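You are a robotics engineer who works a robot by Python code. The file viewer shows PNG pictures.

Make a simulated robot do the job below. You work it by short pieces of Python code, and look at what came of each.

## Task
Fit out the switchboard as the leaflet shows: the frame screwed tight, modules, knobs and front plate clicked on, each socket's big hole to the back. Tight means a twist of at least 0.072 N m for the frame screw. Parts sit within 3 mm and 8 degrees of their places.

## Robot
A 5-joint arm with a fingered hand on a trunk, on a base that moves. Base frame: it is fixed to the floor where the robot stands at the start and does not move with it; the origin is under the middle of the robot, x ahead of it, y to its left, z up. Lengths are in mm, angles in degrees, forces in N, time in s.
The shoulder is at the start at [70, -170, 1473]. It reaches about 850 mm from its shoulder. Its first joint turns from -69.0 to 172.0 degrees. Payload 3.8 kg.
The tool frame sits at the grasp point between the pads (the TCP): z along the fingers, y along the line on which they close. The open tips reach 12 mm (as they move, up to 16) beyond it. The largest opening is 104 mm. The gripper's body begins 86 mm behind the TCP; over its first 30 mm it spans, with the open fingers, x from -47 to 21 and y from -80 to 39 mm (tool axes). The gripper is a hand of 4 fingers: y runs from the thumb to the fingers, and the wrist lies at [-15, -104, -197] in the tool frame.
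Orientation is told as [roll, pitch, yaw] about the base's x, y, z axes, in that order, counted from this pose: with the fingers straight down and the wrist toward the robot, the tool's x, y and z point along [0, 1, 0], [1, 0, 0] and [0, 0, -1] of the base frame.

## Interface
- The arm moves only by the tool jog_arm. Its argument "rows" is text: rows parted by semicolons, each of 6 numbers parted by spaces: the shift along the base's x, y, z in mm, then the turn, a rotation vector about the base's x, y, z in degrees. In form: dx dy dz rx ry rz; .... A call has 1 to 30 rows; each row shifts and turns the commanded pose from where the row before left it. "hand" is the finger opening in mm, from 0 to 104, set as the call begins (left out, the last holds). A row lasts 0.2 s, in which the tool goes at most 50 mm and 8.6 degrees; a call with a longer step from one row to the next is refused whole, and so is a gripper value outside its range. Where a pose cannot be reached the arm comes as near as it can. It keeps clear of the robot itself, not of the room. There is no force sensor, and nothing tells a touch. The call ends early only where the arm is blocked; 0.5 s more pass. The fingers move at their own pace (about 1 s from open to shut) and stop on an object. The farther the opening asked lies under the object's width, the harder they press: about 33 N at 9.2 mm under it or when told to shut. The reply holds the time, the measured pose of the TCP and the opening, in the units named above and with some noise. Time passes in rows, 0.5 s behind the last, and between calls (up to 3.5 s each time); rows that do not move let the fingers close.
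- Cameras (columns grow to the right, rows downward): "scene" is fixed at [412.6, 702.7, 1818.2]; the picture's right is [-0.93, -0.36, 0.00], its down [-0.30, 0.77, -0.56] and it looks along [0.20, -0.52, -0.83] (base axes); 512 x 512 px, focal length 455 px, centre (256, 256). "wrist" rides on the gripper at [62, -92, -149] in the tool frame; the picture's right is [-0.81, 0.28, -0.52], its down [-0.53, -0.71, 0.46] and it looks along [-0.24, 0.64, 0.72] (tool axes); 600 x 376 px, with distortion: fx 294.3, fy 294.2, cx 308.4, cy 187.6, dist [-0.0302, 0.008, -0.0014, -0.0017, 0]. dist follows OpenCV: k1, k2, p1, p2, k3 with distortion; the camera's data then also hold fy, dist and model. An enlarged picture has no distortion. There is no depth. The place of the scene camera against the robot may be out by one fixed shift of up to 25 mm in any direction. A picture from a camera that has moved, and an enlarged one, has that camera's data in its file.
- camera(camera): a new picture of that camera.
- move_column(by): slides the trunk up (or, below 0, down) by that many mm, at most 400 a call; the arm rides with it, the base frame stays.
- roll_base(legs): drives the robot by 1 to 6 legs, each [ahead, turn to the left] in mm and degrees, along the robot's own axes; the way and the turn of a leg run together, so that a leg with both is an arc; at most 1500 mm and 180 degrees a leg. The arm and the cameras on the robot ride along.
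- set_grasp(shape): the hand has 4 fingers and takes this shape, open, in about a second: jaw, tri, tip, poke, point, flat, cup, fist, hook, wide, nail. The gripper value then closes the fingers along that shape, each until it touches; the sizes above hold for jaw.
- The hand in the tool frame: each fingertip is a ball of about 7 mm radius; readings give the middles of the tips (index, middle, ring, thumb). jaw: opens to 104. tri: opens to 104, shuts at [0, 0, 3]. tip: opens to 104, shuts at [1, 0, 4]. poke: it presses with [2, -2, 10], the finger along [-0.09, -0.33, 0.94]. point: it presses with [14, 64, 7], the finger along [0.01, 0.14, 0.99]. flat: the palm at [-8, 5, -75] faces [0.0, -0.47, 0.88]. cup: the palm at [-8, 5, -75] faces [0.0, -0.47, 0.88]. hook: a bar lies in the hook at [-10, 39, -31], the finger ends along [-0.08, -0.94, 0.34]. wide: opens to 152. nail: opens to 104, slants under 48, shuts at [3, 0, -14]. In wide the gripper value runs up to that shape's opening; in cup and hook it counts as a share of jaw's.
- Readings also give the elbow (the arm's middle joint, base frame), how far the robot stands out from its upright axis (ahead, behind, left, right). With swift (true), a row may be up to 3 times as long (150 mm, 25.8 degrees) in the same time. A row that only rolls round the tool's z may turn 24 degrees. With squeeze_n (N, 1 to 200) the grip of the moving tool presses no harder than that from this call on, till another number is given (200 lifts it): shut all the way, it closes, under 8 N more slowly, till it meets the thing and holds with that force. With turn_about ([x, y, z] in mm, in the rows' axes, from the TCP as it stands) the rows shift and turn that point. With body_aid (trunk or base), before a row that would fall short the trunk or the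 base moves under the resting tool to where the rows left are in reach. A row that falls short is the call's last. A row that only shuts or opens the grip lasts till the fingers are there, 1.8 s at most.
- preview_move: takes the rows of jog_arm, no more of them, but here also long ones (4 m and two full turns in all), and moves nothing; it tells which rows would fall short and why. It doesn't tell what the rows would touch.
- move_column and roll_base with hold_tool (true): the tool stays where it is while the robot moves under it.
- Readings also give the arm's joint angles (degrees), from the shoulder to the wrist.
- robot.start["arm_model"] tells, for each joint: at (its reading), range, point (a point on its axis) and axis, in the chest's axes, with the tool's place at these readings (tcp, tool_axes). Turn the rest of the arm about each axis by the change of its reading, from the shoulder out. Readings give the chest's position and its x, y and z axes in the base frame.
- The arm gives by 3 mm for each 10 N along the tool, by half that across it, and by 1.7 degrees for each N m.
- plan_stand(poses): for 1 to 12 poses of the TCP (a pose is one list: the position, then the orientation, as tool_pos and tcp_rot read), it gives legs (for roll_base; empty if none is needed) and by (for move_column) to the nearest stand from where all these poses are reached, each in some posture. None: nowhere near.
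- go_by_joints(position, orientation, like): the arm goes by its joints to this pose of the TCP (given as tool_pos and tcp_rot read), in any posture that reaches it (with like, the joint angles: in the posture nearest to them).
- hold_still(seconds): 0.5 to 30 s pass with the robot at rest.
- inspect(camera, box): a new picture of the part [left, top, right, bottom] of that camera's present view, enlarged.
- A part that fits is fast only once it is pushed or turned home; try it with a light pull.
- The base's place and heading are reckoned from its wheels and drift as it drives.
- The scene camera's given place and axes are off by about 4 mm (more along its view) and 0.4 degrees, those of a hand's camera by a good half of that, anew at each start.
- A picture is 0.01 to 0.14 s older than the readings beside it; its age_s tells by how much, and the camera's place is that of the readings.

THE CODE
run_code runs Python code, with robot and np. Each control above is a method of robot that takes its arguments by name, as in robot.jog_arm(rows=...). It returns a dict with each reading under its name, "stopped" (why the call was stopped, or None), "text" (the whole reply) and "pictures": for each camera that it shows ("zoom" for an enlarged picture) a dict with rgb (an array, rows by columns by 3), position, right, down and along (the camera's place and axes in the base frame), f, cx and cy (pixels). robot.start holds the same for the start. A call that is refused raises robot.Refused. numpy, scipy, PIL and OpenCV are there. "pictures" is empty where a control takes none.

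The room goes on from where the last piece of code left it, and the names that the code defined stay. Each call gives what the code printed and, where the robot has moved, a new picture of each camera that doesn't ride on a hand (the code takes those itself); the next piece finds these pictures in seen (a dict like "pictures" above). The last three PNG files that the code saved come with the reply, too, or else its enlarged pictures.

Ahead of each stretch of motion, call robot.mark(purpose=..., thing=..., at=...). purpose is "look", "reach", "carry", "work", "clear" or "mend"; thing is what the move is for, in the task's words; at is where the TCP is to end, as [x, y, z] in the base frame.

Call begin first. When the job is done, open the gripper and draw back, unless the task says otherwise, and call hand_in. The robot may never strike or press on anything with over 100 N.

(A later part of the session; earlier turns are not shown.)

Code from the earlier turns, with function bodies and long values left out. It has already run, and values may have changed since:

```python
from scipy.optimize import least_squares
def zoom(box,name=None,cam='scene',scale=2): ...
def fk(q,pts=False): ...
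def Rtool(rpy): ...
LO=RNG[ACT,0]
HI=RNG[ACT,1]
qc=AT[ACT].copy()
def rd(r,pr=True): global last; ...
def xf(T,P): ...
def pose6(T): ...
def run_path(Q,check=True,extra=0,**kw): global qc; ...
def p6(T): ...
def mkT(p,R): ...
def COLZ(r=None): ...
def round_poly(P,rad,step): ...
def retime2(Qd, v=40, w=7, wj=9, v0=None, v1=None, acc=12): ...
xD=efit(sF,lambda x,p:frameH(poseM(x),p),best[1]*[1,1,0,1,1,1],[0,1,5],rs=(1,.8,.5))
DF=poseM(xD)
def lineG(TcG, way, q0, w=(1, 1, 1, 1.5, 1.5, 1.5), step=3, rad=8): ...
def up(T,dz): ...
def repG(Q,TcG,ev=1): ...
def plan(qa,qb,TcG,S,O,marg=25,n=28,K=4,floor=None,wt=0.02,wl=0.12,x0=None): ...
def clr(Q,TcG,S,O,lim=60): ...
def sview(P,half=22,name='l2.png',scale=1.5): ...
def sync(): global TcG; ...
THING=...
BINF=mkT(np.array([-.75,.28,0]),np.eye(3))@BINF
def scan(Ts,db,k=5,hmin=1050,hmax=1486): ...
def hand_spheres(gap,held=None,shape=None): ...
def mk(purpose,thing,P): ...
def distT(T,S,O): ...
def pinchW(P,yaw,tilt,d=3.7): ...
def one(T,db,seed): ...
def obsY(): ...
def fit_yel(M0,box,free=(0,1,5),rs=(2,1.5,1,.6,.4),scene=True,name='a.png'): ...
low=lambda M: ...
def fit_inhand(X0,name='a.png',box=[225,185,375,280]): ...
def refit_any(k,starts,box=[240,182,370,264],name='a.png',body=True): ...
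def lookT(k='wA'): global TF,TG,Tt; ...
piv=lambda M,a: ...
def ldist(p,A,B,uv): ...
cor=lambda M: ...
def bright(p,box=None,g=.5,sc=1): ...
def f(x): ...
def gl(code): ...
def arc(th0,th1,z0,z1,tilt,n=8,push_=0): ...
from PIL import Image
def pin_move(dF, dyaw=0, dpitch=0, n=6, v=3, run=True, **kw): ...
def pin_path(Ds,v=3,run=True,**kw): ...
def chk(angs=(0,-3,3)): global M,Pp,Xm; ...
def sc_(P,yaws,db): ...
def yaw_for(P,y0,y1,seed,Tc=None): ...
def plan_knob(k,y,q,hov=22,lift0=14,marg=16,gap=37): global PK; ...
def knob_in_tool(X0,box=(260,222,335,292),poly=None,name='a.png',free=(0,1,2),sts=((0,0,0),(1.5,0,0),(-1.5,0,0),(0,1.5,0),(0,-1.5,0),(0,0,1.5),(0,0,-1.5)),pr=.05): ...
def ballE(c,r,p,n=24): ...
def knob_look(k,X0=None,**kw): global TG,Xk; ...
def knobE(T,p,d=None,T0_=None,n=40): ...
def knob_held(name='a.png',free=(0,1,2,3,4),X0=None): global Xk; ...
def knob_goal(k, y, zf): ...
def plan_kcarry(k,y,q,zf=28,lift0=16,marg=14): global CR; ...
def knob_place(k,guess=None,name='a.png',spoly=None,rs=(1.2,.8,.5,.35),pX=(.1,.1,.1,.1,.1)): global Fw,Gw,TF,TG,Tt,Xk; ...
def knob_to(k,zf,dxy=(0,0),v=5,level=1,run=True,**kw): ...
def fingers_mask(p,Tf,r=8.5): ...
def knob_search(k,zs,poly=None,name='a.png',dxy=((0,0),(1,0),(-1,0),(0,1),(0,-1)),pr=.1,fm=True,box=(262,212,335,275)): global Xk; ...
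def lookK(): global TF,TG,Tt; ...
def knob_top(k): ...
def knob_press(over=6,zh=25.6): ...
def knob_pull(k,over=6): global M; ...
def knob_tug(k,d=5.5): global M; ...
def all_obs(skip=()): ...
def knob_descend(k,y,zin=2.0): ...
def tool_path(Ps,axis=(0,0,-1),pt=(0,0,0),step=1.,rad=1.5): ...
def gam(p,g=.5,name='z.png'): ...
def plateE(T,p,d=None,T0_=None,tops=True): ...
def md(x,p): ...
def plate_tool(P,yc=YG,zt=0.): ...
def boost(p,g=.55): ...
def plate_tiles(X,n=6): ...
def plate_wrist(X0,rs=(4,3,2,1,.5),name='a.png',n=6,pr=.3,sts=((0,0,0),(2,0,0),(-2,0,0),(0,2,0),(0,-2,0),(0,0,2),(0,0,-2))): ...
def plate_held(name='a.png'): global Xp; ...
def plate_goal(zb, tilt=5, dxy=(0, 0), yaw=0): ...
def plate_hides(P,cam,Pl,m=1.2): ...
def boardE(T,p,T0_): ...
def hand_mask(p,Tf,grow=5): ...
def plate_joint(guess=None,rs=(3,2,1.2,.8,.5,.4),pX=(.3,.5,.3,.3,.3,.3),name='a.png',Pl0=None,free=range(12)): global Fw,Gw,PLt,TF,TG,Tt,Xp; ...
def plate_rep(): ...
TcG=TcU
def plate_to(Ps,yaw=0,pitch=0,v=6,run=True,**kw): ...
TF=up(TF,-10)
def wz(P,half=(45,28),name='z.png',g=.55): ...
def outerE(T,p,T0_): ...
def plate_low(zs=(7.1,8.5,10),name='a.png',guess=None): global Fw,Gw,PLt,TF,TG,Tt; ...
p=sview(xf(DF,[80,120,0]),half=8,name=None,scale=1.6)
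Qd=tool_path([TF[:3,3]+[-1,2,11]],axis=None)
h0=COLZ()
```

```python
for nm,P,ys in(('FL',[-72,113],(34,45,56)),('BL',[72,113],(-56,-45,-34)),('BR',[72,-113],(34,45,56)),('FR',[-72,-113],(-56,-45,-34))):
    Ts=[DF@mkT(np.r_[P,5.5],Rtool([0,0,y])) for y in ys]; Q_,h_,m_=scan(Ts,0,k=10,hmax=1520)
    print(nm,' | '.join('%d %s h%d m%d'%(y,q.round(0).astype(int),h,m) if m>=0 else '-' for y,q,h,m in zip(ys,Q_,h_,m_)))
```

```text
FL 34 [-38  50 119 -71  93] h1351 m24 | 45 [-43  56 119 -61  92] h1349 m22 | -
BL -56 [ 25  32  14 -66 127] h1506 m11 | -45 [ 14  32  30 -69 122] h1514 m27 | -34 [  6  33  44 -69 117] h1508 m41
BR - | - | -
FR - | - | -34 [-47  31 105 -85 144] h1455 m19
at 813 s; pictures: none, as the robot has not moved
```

```python
def corner_pose(sx,sy,s,fx,seeds,z=2.5,dh=0):
    # thumb on the front face (or end face), one finger on the other face
    Fi=np.linalg.inv(DF); Tc=up(TcG,dh)
    th=np.array([sx*89.5,sy*(123-s),z]); fi=np.array([sx*(83-s),sy*129.5,z])
    if sx>0: th,fi=fi,th
    d=np.linalg.norm(fi-th); g=np.sqrt(d*d-81-1.2)/2; out=[]
    for sd in seeds:
        def f(q): T=Fi@Tc@fk(q); return np.r_[xf(T,[0,-g,2.7])-th,xf(T,[fx,g,3.8])-fi]
        r=least_squares(f,np.array(sd,float),bounds=(LO,HI)); T=Fi@Tc@fk(r.x)
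        if r.cost<.01: out.append(r.x); print((sx,sy),r.x.round(0),pose6(T),'tilt',np.degrees(np.arccos(-T[2,2])).round(1),'m',min((r.x-LO).min(),(HI-r.x).min()).round(),'gap',round(2*g-14,1),'other',xf(T,[-fx,g,3.8]).round(1))
    return out
for dh in(0,-40):
    print(dh)
    a=corner_pose(-1,1,25,-9,[(-43,56,119,-61,92),(-20,40,100,-50,70)],dh=dh); b=corner_pose(-1,-1,25,9,[(-47,31,105,-85,144),(-30,25,90,-90,140)],dh=dh); c=corner_pose(1,1,25,9,[(14,32,30,-69,122)],dh=dh); d=corner_pose(1,-1,25,-9,[(-45,45,90,-30,80),(-50,60,100,-40,100)],dh=dh)
```

```text
0
(-1, -1) [-46.  28. 106. -90. 169.] [ -78.   -116.6     4.66   12.96    1.24  -56.68] tilt 13.0 m 3.0 gap 29.6 other [ -72.7 -139.1   -1.5]
(-1, -1) [-46.  28. 106. -90. 169.] [ -78.   -116.6     4.66   12.96    1.24  -56.68] tilt 13.0 m 3.0 gap 29.6 other [ -72.7 -139.1   -1.5]
(1, 1) [ 32.  35.  11. -82. 114.] [ 70.59 111.99   6.71 -13.6   -4.18 -55.99] tilt 14.2 m 9.0 gap 29.6 other [74.8 88.5  6.7]
-40
(1, 1) [ 34.  37.  14. -92. 107.] [ 71.   112.39   7.12 -21.    -5.57 -55.36] tilt 21.7 m 12.0 gap 29.6 other [75.3 89.   8.9]
at 813 s; pictures: none, as the robot has not moved
```

```python
def ik_pin(P,yaw,seed):
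    Fi=np.linalg.inv(DF); u=np.array([np.cos(np.radians(yaw)),np.sin(np.radians(yaw)),0])
    def f(q): T=Fi@TcG@fk(q); return np.r_[T[:3,3]-P,30*(T[:3,1]-u)]
    r=least_squares(f,np.array(seed,float)); T=Fi@TcG@fk(r.x); print(r.x.round(0),pose6(T),round(r.cost,3),'m',min((r.x-LO).min(),(HI-r.x).min()).round()); return r.x
PC=np.array([-72.5,-118.9,4.8]); sync()
q0=ik_pin(PC,-45,(-47,31,105,-85,150)); q1=ik_pin(PC+[0,0,19],-45,q0)
S=hand_spheres(48); O=all_obs(); O['box']=([DF[0,3],DF[1,3],-20],[83,123,28],xD[5])
for j in('pblu','pora'): O[j]=([*O[j][0][:2],5],[22.5,22.2,6],xD[5])
Qa=lineG(TcG,[up(TcG@fk(qc),20)],qc,step=2); Qb=plan(Qa[-1],q1,TcG,S,O,marg=12,K=3,wt=.005); repG(Qb,np.linalg.inv(DF)@TcG,10); clr(Qb,TcG,S,O,25)
```

```text
[-48.  31. 107. -87. 157.] [ -72.5  -118.9     4.8     6.79    0.    -45.  ] 0.0 m 15.0
[-51.  32. 111. -89. 160.] [ -72.5  -118.9    23.8     8.39    0.    -45.  ] 0.0 m 12.0
[-48.  48. 107. -71. 125.] [ -0. -13.  41.] [ 0.3 -0.5  0.3]
[-52.  47. 111. -74. 129.] [-27. -46.  43.] [-1.   1.1 -3.1]
[-54.  46. 113. -76. 133.] [-35. -58.  45.] [ 0.2  1.4 -7.5]
[-52.  45. 111. -76. 138.] [-27. -50.  43.] [  3.7   0.8 -12.9]
[-50.  44. 110. -78. 143.] [-22. -44.  42.] [  6.7   0.3 -18.4]
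[-51.  43. 112. -81. 147.] [-31. -58.  43.] [  7.   -0.1 -23.6]
[-52.  40. 114. -86. 150.] [-50. -85.  45.] [  6.1  -0.4 -29.4]
[-52.  36. 114. -88. 154.] [ -64. -107.   39.] [  6.4  -0.5 -36.6]
[-51.  32. 111. -89. 160.] [ -72. -119.   24.] [  8.4   0.  -45. ]
[-51.  32. 111. -89. 160.] [ -72. -119.   24.] [  8.4   0.  -45. ]
{'box': 7, 'psA': 18, 'pwC': 15, 'pblk': 16, 'pgrn': 17, 'pblu': 17, 'pwA': 14, 'pora': 19, 'kkb': 3, 'kko': 11}
at 813 s; pictures: none, as the robot has not moved
```

```python
def pin_line(Ps,yaw1,rad=14,step=3):
    Fi=np.linalg.inv(DF); A=Fi@TcG@fk(qc); D=round_poly([A[:3,3]]+[np.array(P,float) for P in Ps],rad,step); y0=np.degrees(np.arctan2(A[1,1],A[0,1])); e0=A[2,1]; Q=[qc.copy()]
    for i,P in enumerate(D[1:]):
        t=(i+1)/(len(D)-1); y=np.radians(y0+(yaw1-y0)*t); u=np.array([np.cos(y),np.sin(y),e0*(1-t)])
        def f(q): T=Fi@TcG@fk(q); return np.r_[T[:3,3]-P,30*(T[:3,1]-u)*[1,1,1]]
        Q.append(least_squares(f,Q[-1]).x)
    return np.array(Q)
qs=qc.copy(); qc=Qa[-1].copy(); Qb=pin_line([[-10,-28,47],[-70,-116,46],PC+[0,0,19]],-45); qc=qs
repG(Qb,np.linalg.inv(DF)@TcG,6); clr(Qb,TcG,S,O,25); print((Qb-LO).min(0).round(),(HI-Qb).min(0).round())
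```

```text
[-48.  48. 107. -71. 125.] [ -0. -13.  41.] [ 0.3 -0.5  0.3]
[-50.  48. 109. -74. 132.] [ -8. -25.  45.] [ 2.2 -0.5 -5.2]
[-51.  46. 111. -77. 136.] [-20. -42.  47.] [  2.9  -0.4 -10.8]
[-52.  44. 112. -80. 140.] [-30. -58.  47.] [  3.5  -0.3 -16.3]
[-53.  42. 114. -83. 145.] [-40. -72.  46.] [  4.4  -0.3 -21.9]
[-53.  40. 115. -85. 149.] [-50. -87.  46.] [  5.3  -0.2 -27.4]
[-54.  38. 115. -87. 153.] [ -60. -102.   46.] [  6.2  -0.1 -33. ]
[-54.  36. 115. -88. 157.] [ -69. -115.   42.] [  7.1  -0.1 -38.5]
[-51.  33. 112. -89. 159.] [ -72. -119.   27.] [  8.2  -0.  -44.1]
[-51.  32. 111. -89. 160.] [ -72. -119.   24.] [  8.4   0.  -45. ]
{'box': 7, 'psA': 18, 'pwC': 15, 'pblk': 20, 'pgrn': 22, 'pblu': 17, 'pwA': 16, 'pora': 23, 'kkb': 3, 'kko': 12}
[ 12.  55. 105.  26. 297.] [218.  99.  28. 186.  12.]
at 813 s; pictures: none, as the robot has not moved
```

```python
mk('work',THING['plate'],xf(DF,PC+[0,0,5.5]))
run_path(retime2(Qa,v=10,w=4,v0=6,v1=8)); run_path(retime2(Qb,v=24,w=7,v0=9,v1=6),hand=48,squeeze_n=10)
w=robot.camera(camera='wrist')['pictures']['wrist']; Image.fromarray((255*(w['rgb']/255.)**.7).astype(np.uint8)).resize((1200,752)).save('w.png')
plate_low(zs=(8.06,))
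```

```text
t 814.0 tcp [631.5, 102.0, 895.5] [0.3, -0.3, -17.0] gap 0.2 q [-48.1  48.2 106.6 -71.1 125.2] base [119.0, 87.6, 74.7] chest [121.0, 89.8, 1450.3]  
   cmd [632.14 102.14 896.33   0.16  -0.42 -16.81] dq [ 0.25 -0.26 -0.13 -0.12 -0.11]
t 816.2 tcp [530.5, 20.4, 879.9] [8.0, -0.1, -62.3] gap 47.1 q [-50.6  32.3 111.1 -88.8 159.9] base [119.0, 87.6, 74.7] chest [120.8, 89.8, 1450.3]  
   cmd [531.91  22.57 879.53   8.22  -0.03 -62.15] dq [-0.01 -0.07  0.05 -0.14  0.11]
TF [ -72.27 -120.1    23.87    8.29   -0.07  -45.19] [458, 457, 457] [[9.2, 31.3, 4.4], [-9.5, 30.8, 3.8], [-24.1, -7.4, -56.5], [0.0, -32.2, 3.6]]
439 [-0.02  0.1   8.   -0.05  0.14  0.1 ] underside corners [0.58 0.99 1.22 0.81]
at 816 s; pictures: scene, w.png, a.png
```

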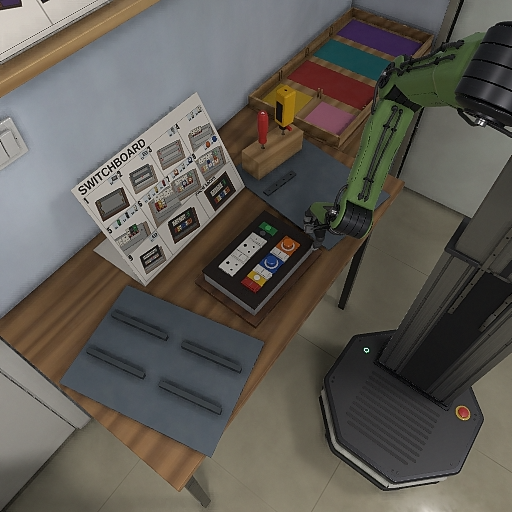

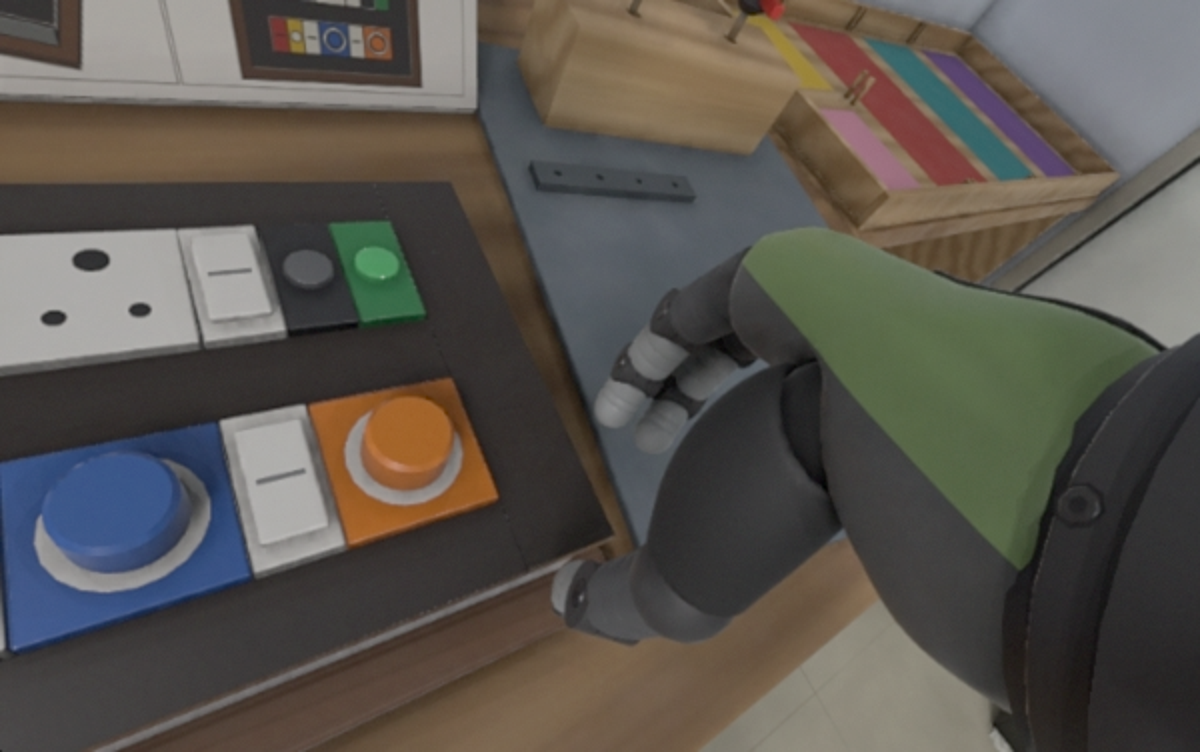

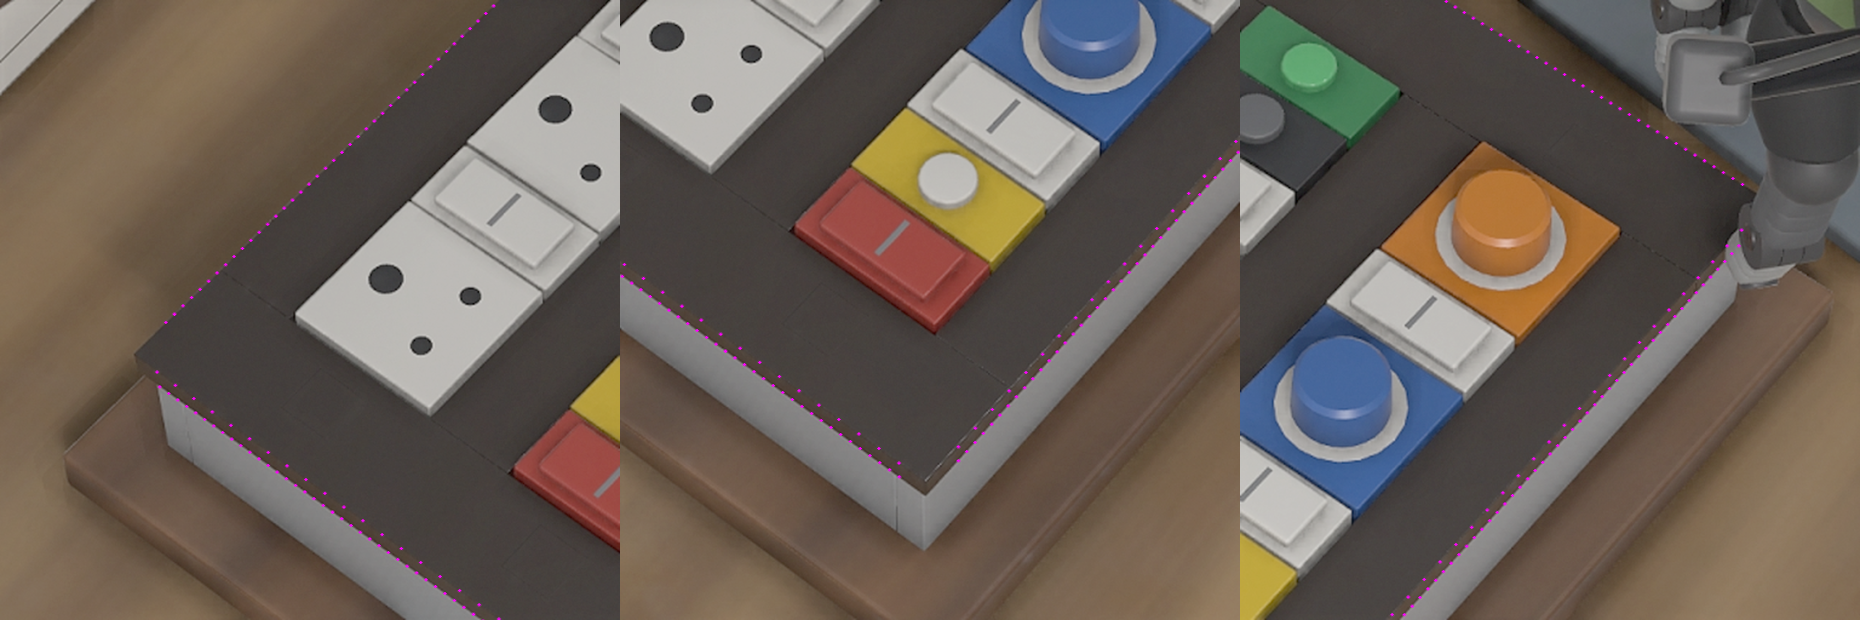

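```python
sync(); Qd=pin_line([PC+[0,0,10],PC],-45,rad=4,step=1); run_path(retime2(Qd,v=8,w=3,v0=5,v1=3)); plate_low(zs=(8.06,),name=None)
print('tips',xf(TF,np.array(last['fingertips'])[[0,1,3]]).round(1).tolist())
```

```text
t 817.4 tcp [530.3, 22.1, 860.4] [6.7, 0.0, -62.5] gap 47.1 q [-47.9  30.4 106.6 -86.9 157.1] base [119.0, 87.6, 74.7] chest [120.9, 89.8, 1450.3]  
   cmd [531.49  23.35 860.58   6.55  -0.   -62.13] dq [-0.08 -0.09 -0.01  0.14  0.34]
TF [ -72.69 -119.13    4.45    6.8     0.1   -45.29] [310, 309, 307] [[9.2, 31.3, 4.4], [-9.5, 30.8, 3.8], [-24.1, -7.4, -56.5], [0.0, -32.2, 3.6]]
421 [-0.09  0.15  8.17 -0.08  0.17  0.09] underside corners [0.64 1.14 1.49 1.  ]
tips [[-43.8, -134.6, 1.1], [-57.4, -147.3, -0.5], [-95.0, -95.9, 0.9]]
at 817 s; pictures: scene, 4589_zoom.png, 4590_zoom.png, 4591_zoom.png
```

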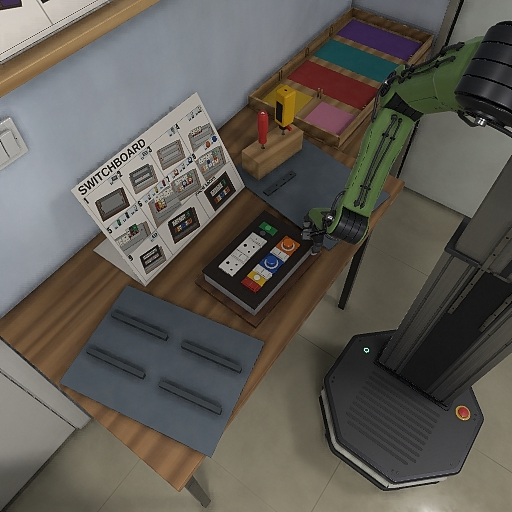

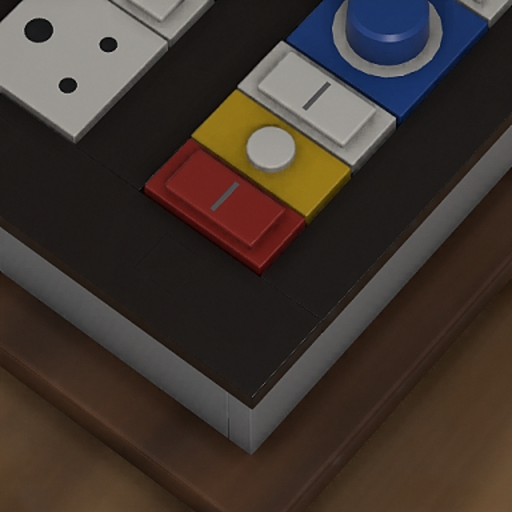

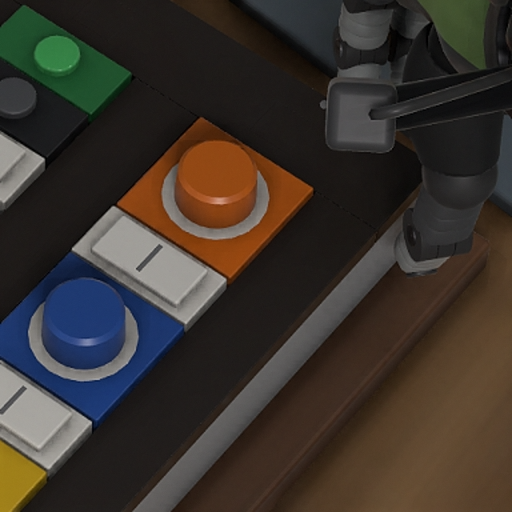

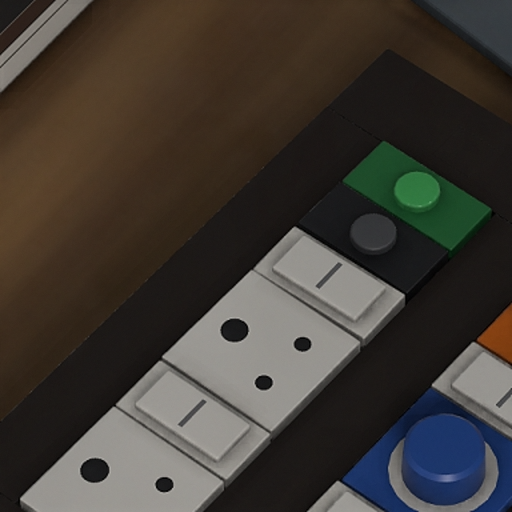

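```python
r=rd(robot.jog_arm(rows='0 0 0 0 0 0',hand=26,squeeze_n=3)); print('tips',xf(TF,np.array(last['fingertips'])[[0,1,3]]).round(1).tolist())
sync(); Qd=pin_line([TF[:3,3]+[0,0,5]],-45.3,rad=1,step=.7); run_path(retime2(Qd,v=2.5,w=2,v0=2.5,v1=2.5)); plate_low(zs=(8.06,9.5,11))
print('tips',xf(TF,np.array(last['fingertips'])[[0,1,3]]).round(1).tolist())
w=robot.camera(camera='wrist')['pictures']['wrist']; Image.fromarray((255*(w['rgb']/255.)**.7).astype(np.uint8)).resize((1200,752)).save('w.png')
```

```text
t 818.9 tcp [530.4, 22.4, 860.8] [6.7, 0.0, -62.5] gap 30.3 q [-47.9  30.5 106.6 -86.9 157.1] base [119.0, 87.6, 74.7] chest [120.5, 89.9, 1450.3]  
tips [[-48.9, -128.7, 1.2], [-65.0, -139.5, -0.1], [-89.4, -103.3, 2.0]]
t 820.0 tcp [530.7, 23.0, 863.7] [6.8, -0.3, -62.3] gap 29.1 q [-48.   30.7 107.4 -88.  157.2] base [119.0, 87.5, 74.7] chest [120.5, 89.5, 1450.3]  
   cmd [531.31  22.77 865.58   7.11  -0.02 -62.38] dq [ 0.52 -0.23 -0.37 -0.47 -0.55]
TF [ -72.42 -119.15    8.67    6.86   -0.31  -45.23] [318, 314, 313] [[8.8, 22.3, 4.4], [-8.9, 17.9, 3.2], [-25.1, -5.7, -61.2], [-1.3, -21.4, 2.9]]
428 [-0.06  0.15  8.12 -0.05  0.15  0.09] underside corners [0.68 1.12 1.35 0.91]
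427 [-0.06  0.15  8.11 -0.05  0.15  0.09] underside corners [0.69 1.12 1.34 0.91]
427 [-0.06  0.15  8.11 -0.06  0.15  0.08] underside corners [0.67 1.11 1.34 0.91]
tips [[-50.1, -128.5, 5.5], [-65.8, -137.8, 4.5], [-88.2, -104.6, 5.5]]
at 820 s; pictures: scene, a.png, w.png
```

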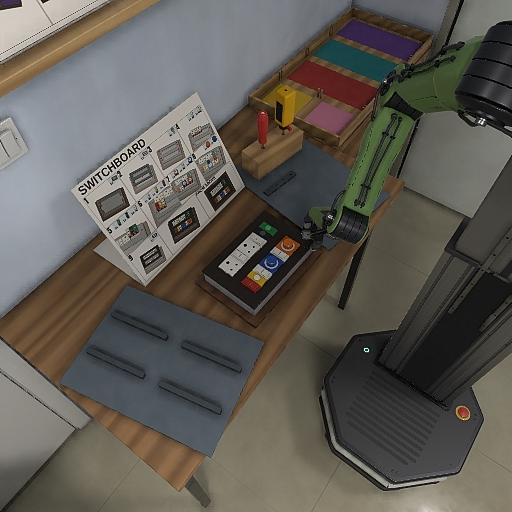

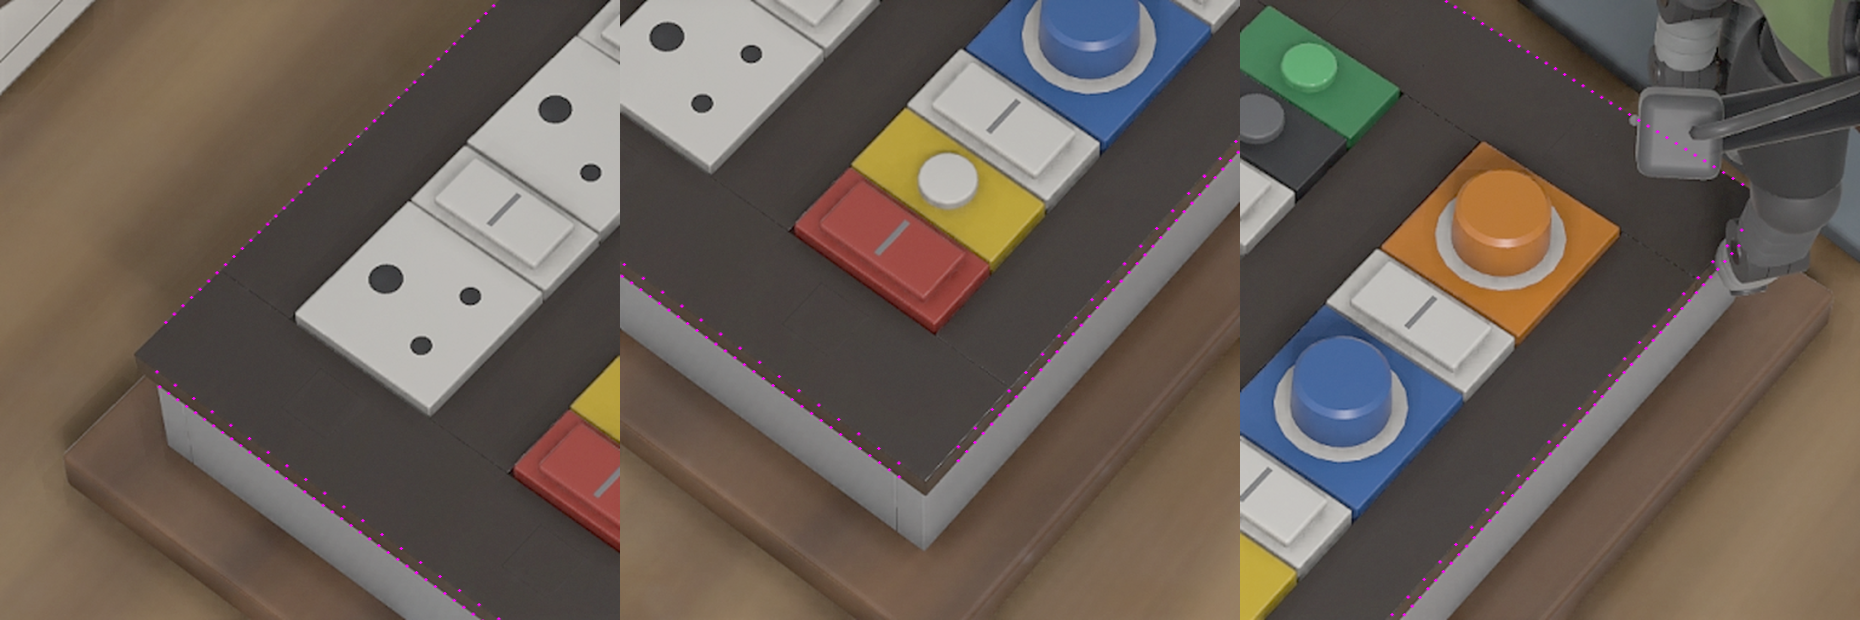

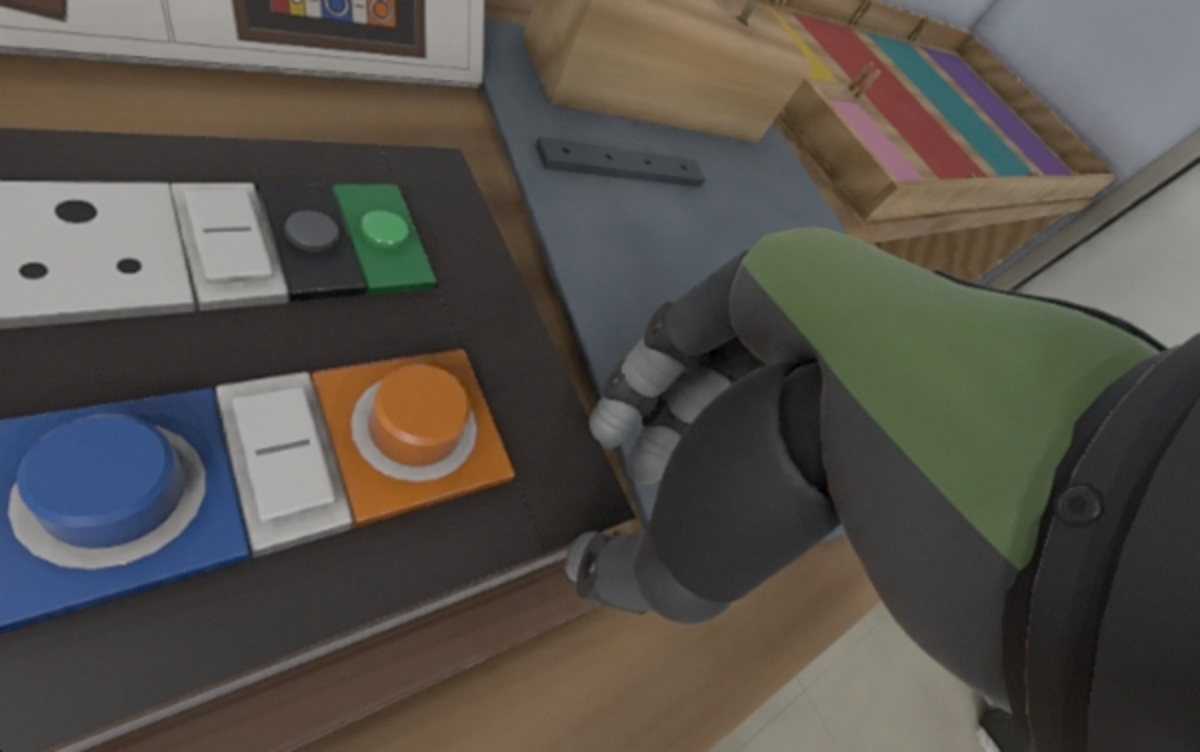

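```python
sync(); Fi=np.linalg.inv(DF); A=TcG@fk(qc)
W=[up(A,28),DF@mkT(np.array([-110,-125,120.]),Rtool([8,-4,-40]))]
Qd=lineG(TcG,W,qc,step=3,rad=14); repG(Qd,Fi@TcG,8); print((Qd-LO).min(0).round(),(HI-Qd).min(0).round()); clr(Qd[8:],TcG,hand_spheres(70),O,40)
```

```text
[-48.  31. 107. -88. 157.] [ -72. -119.    9.] [  6.9  -0.3 -45.2]
[-50.  33. 112. -91. 158.] [ -73. -119.   31.] [  7.4  -1.2 -44.1]
[-53.  34. 119. -95. 159.] [ -81. -120.   56.] [  7.4  -1.8 -43.1]
[-55.  35. 124. -99. 160.] [ -91. -122.   77.] [  7.2  -2.2 -42.3]
[ -57.   36.  129. -103.  161.] [-100. -123.   99.] [  6.9  -2.5 -41.5]
[ -59.   37.  134. -107.  161.] [-109. -125.  120.] [  6.6  -2.8 -40.7]
[ -59.   37.  134. -107.  161.] [-109. -125.  120.] [  6.6  -2.8 -40.7]
[  7.  54. 105.   8. 329.] [218. 110.  10. 203.  11.]
{'box': 18, 'pora': 38}
at 820 s; pictures: none, as the robot has not moved
```

```python
W=[up(A,28),DF@mkT(np.array([-88,-120,105.]),Rtool([8,-4,-42]))]
Qd=lineG(TcG,W,qc,step=3,rad=14); print((Qd-LO).min(0).round(),(HI-Qd).min(0).round())
mk('clear',THING['plate'],W[1][:3,3])
Qr=retime2(Qd,v=20,w=5,v0=6,v1=7); run_path(np.vstack([[Qr[0]],Qr]),hand=80,squeeze_n=200)
p=sview([-5,-5,5],half=62,name=None,scale=2.2); gam(p,.7,'z1.png')
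a=zoom([225,65,395,235],'z2.png','scene',2)
w=robot.camera(camera='wrist')['pictures']['wrist']; Image.fromarray((255*(w['rgb']/255.)**.7).astype(np.uint8)).resize((1200,752)).save('w.png')
```

```text
[  9.  54. 105.  11. 329.] [218. 109.  15. 203.  10.]
t 823.0 tcp [517.3, 28.2, 960.7] [8.5, -4.1, -58.9] gap 79.5 q [ -56.9   37.9  129.1 -104.2  162.7] base [119.0, 87.6, 74.7] chest [120.9, 89.8, 1450.3]  
   cmd [516.41  27.59 960.62   8.24  -4.32 -58.96] dq [-0.11  0.17  0.23 -0.    0.42]
at 823 s; pictures: scene, z1.png, z2.png, w.png
```

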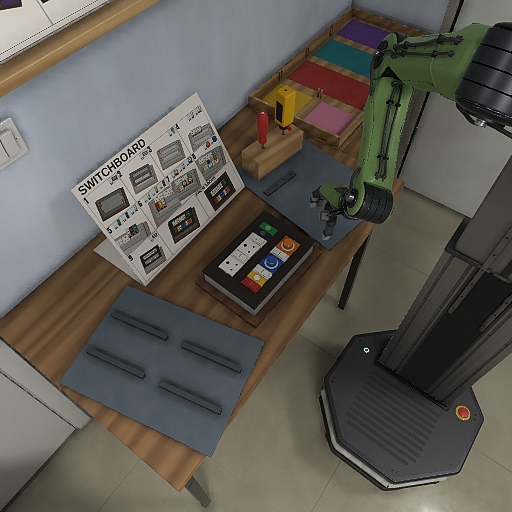

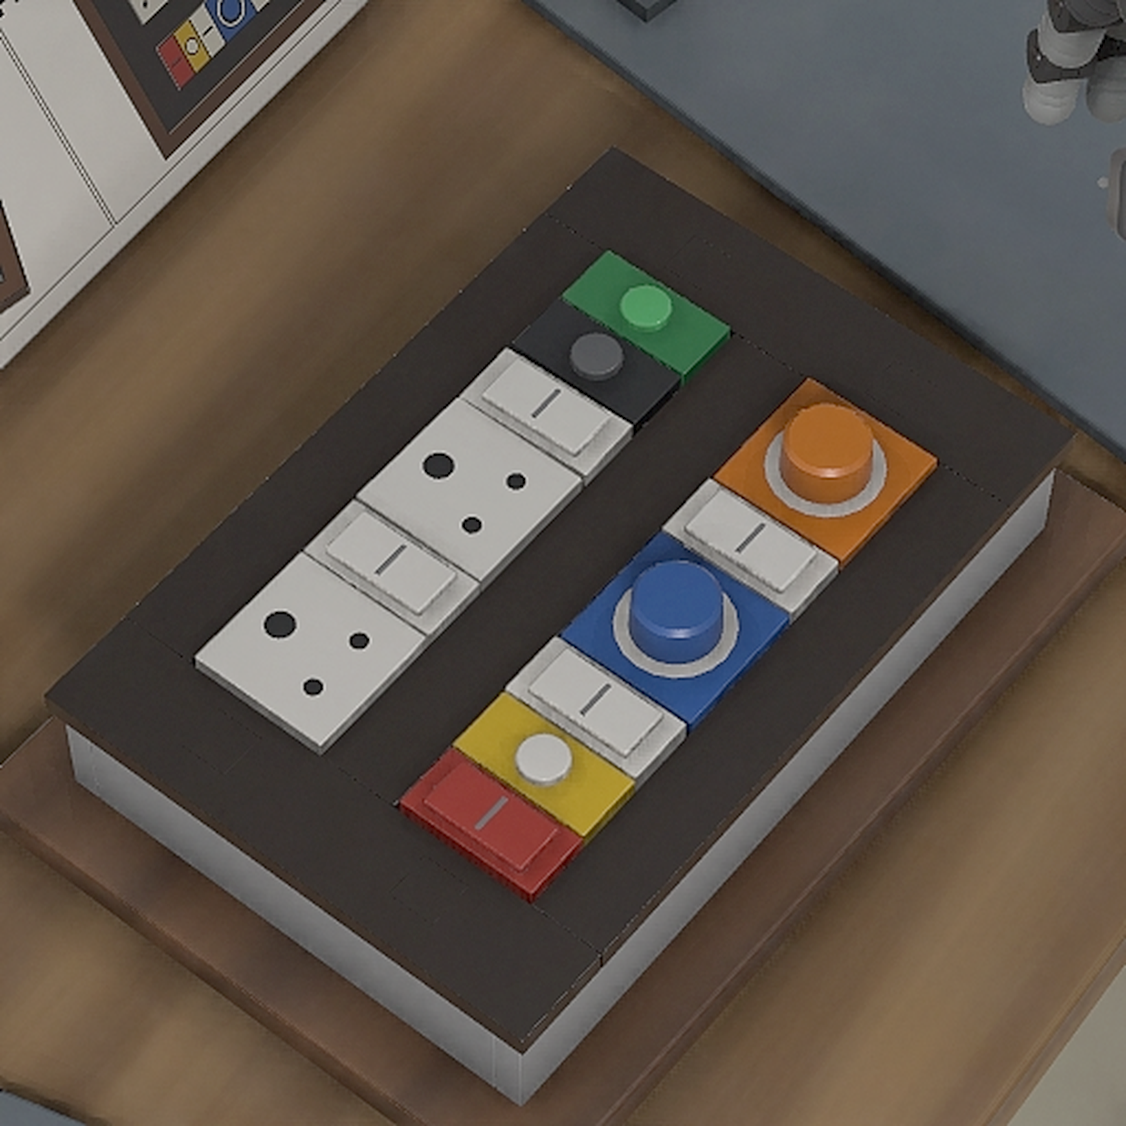

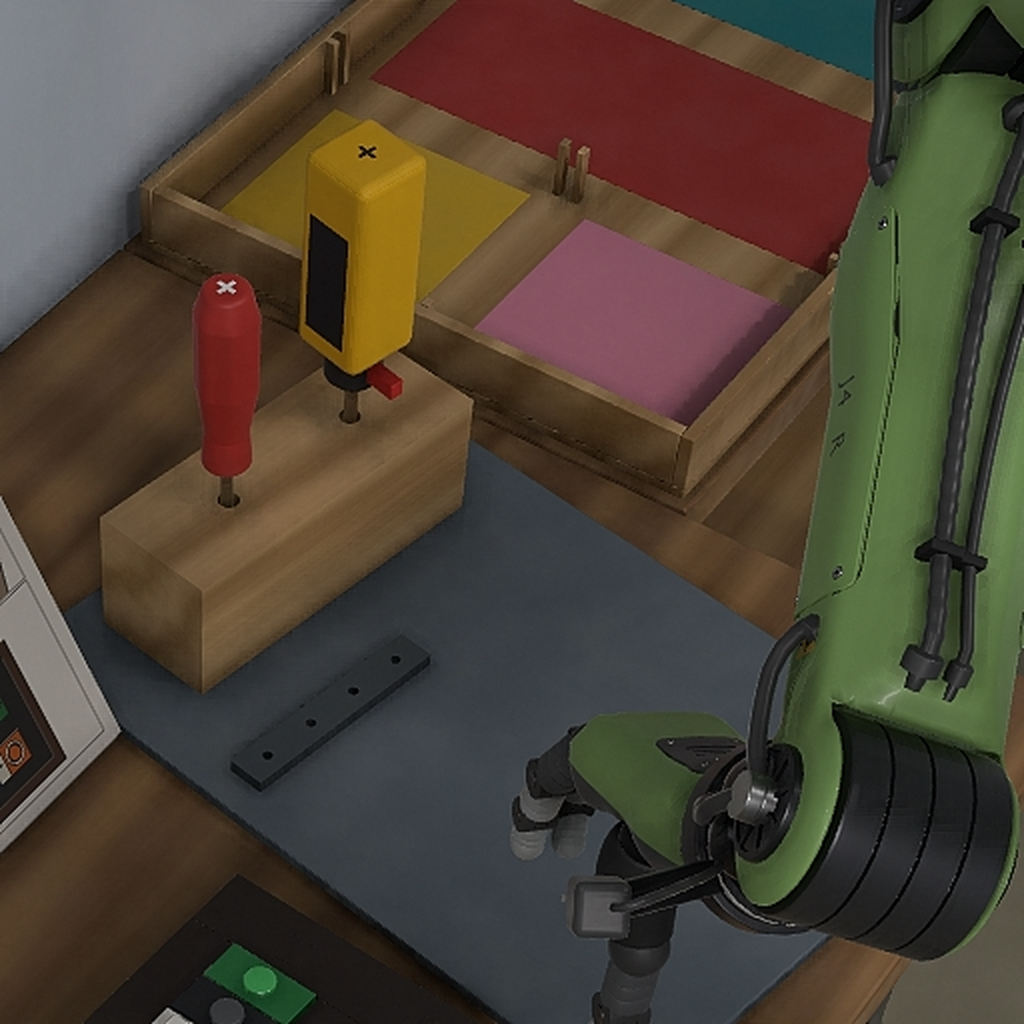

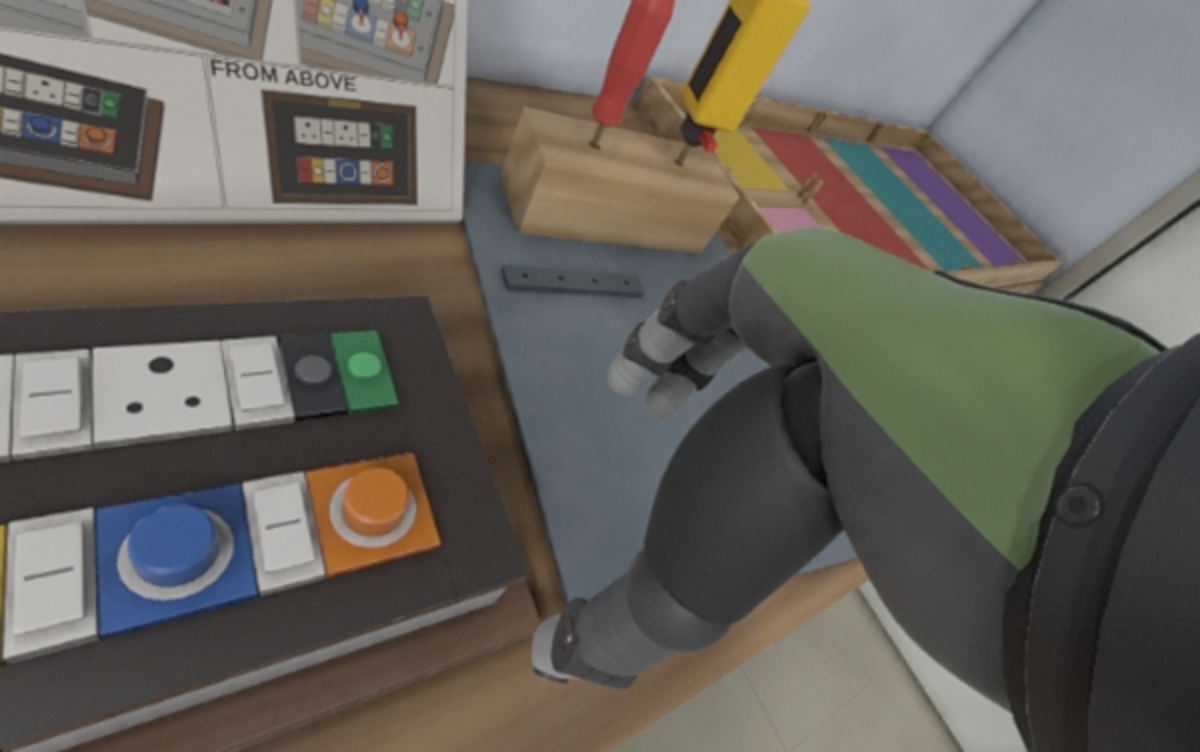

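```python
a=robot.start['pictures']['scene']['rgb']; b=robot.camera(camera='scene')['pictures']['scene']['rgb']
Image.fromarray(np.hstack([a,b])).resize((1740,870),Image.LANCZOS).save('z1.png')
```

```text
at 823 s; pictures: z1.png
```

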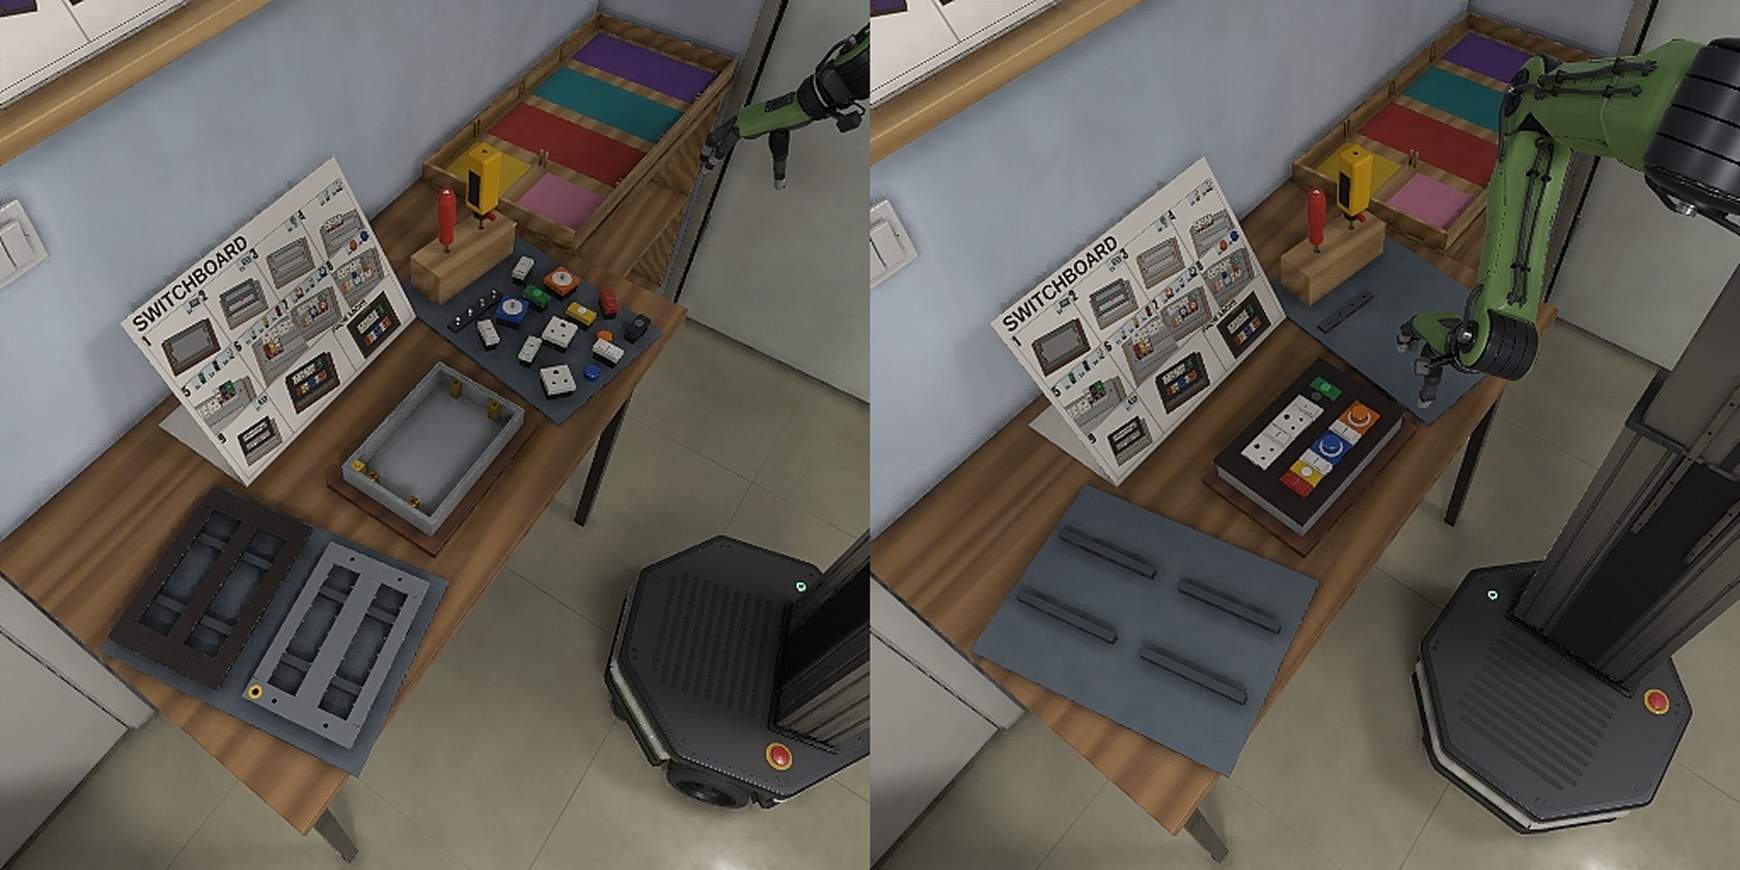

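Request:
hand_in()

```text
Handed in.
```

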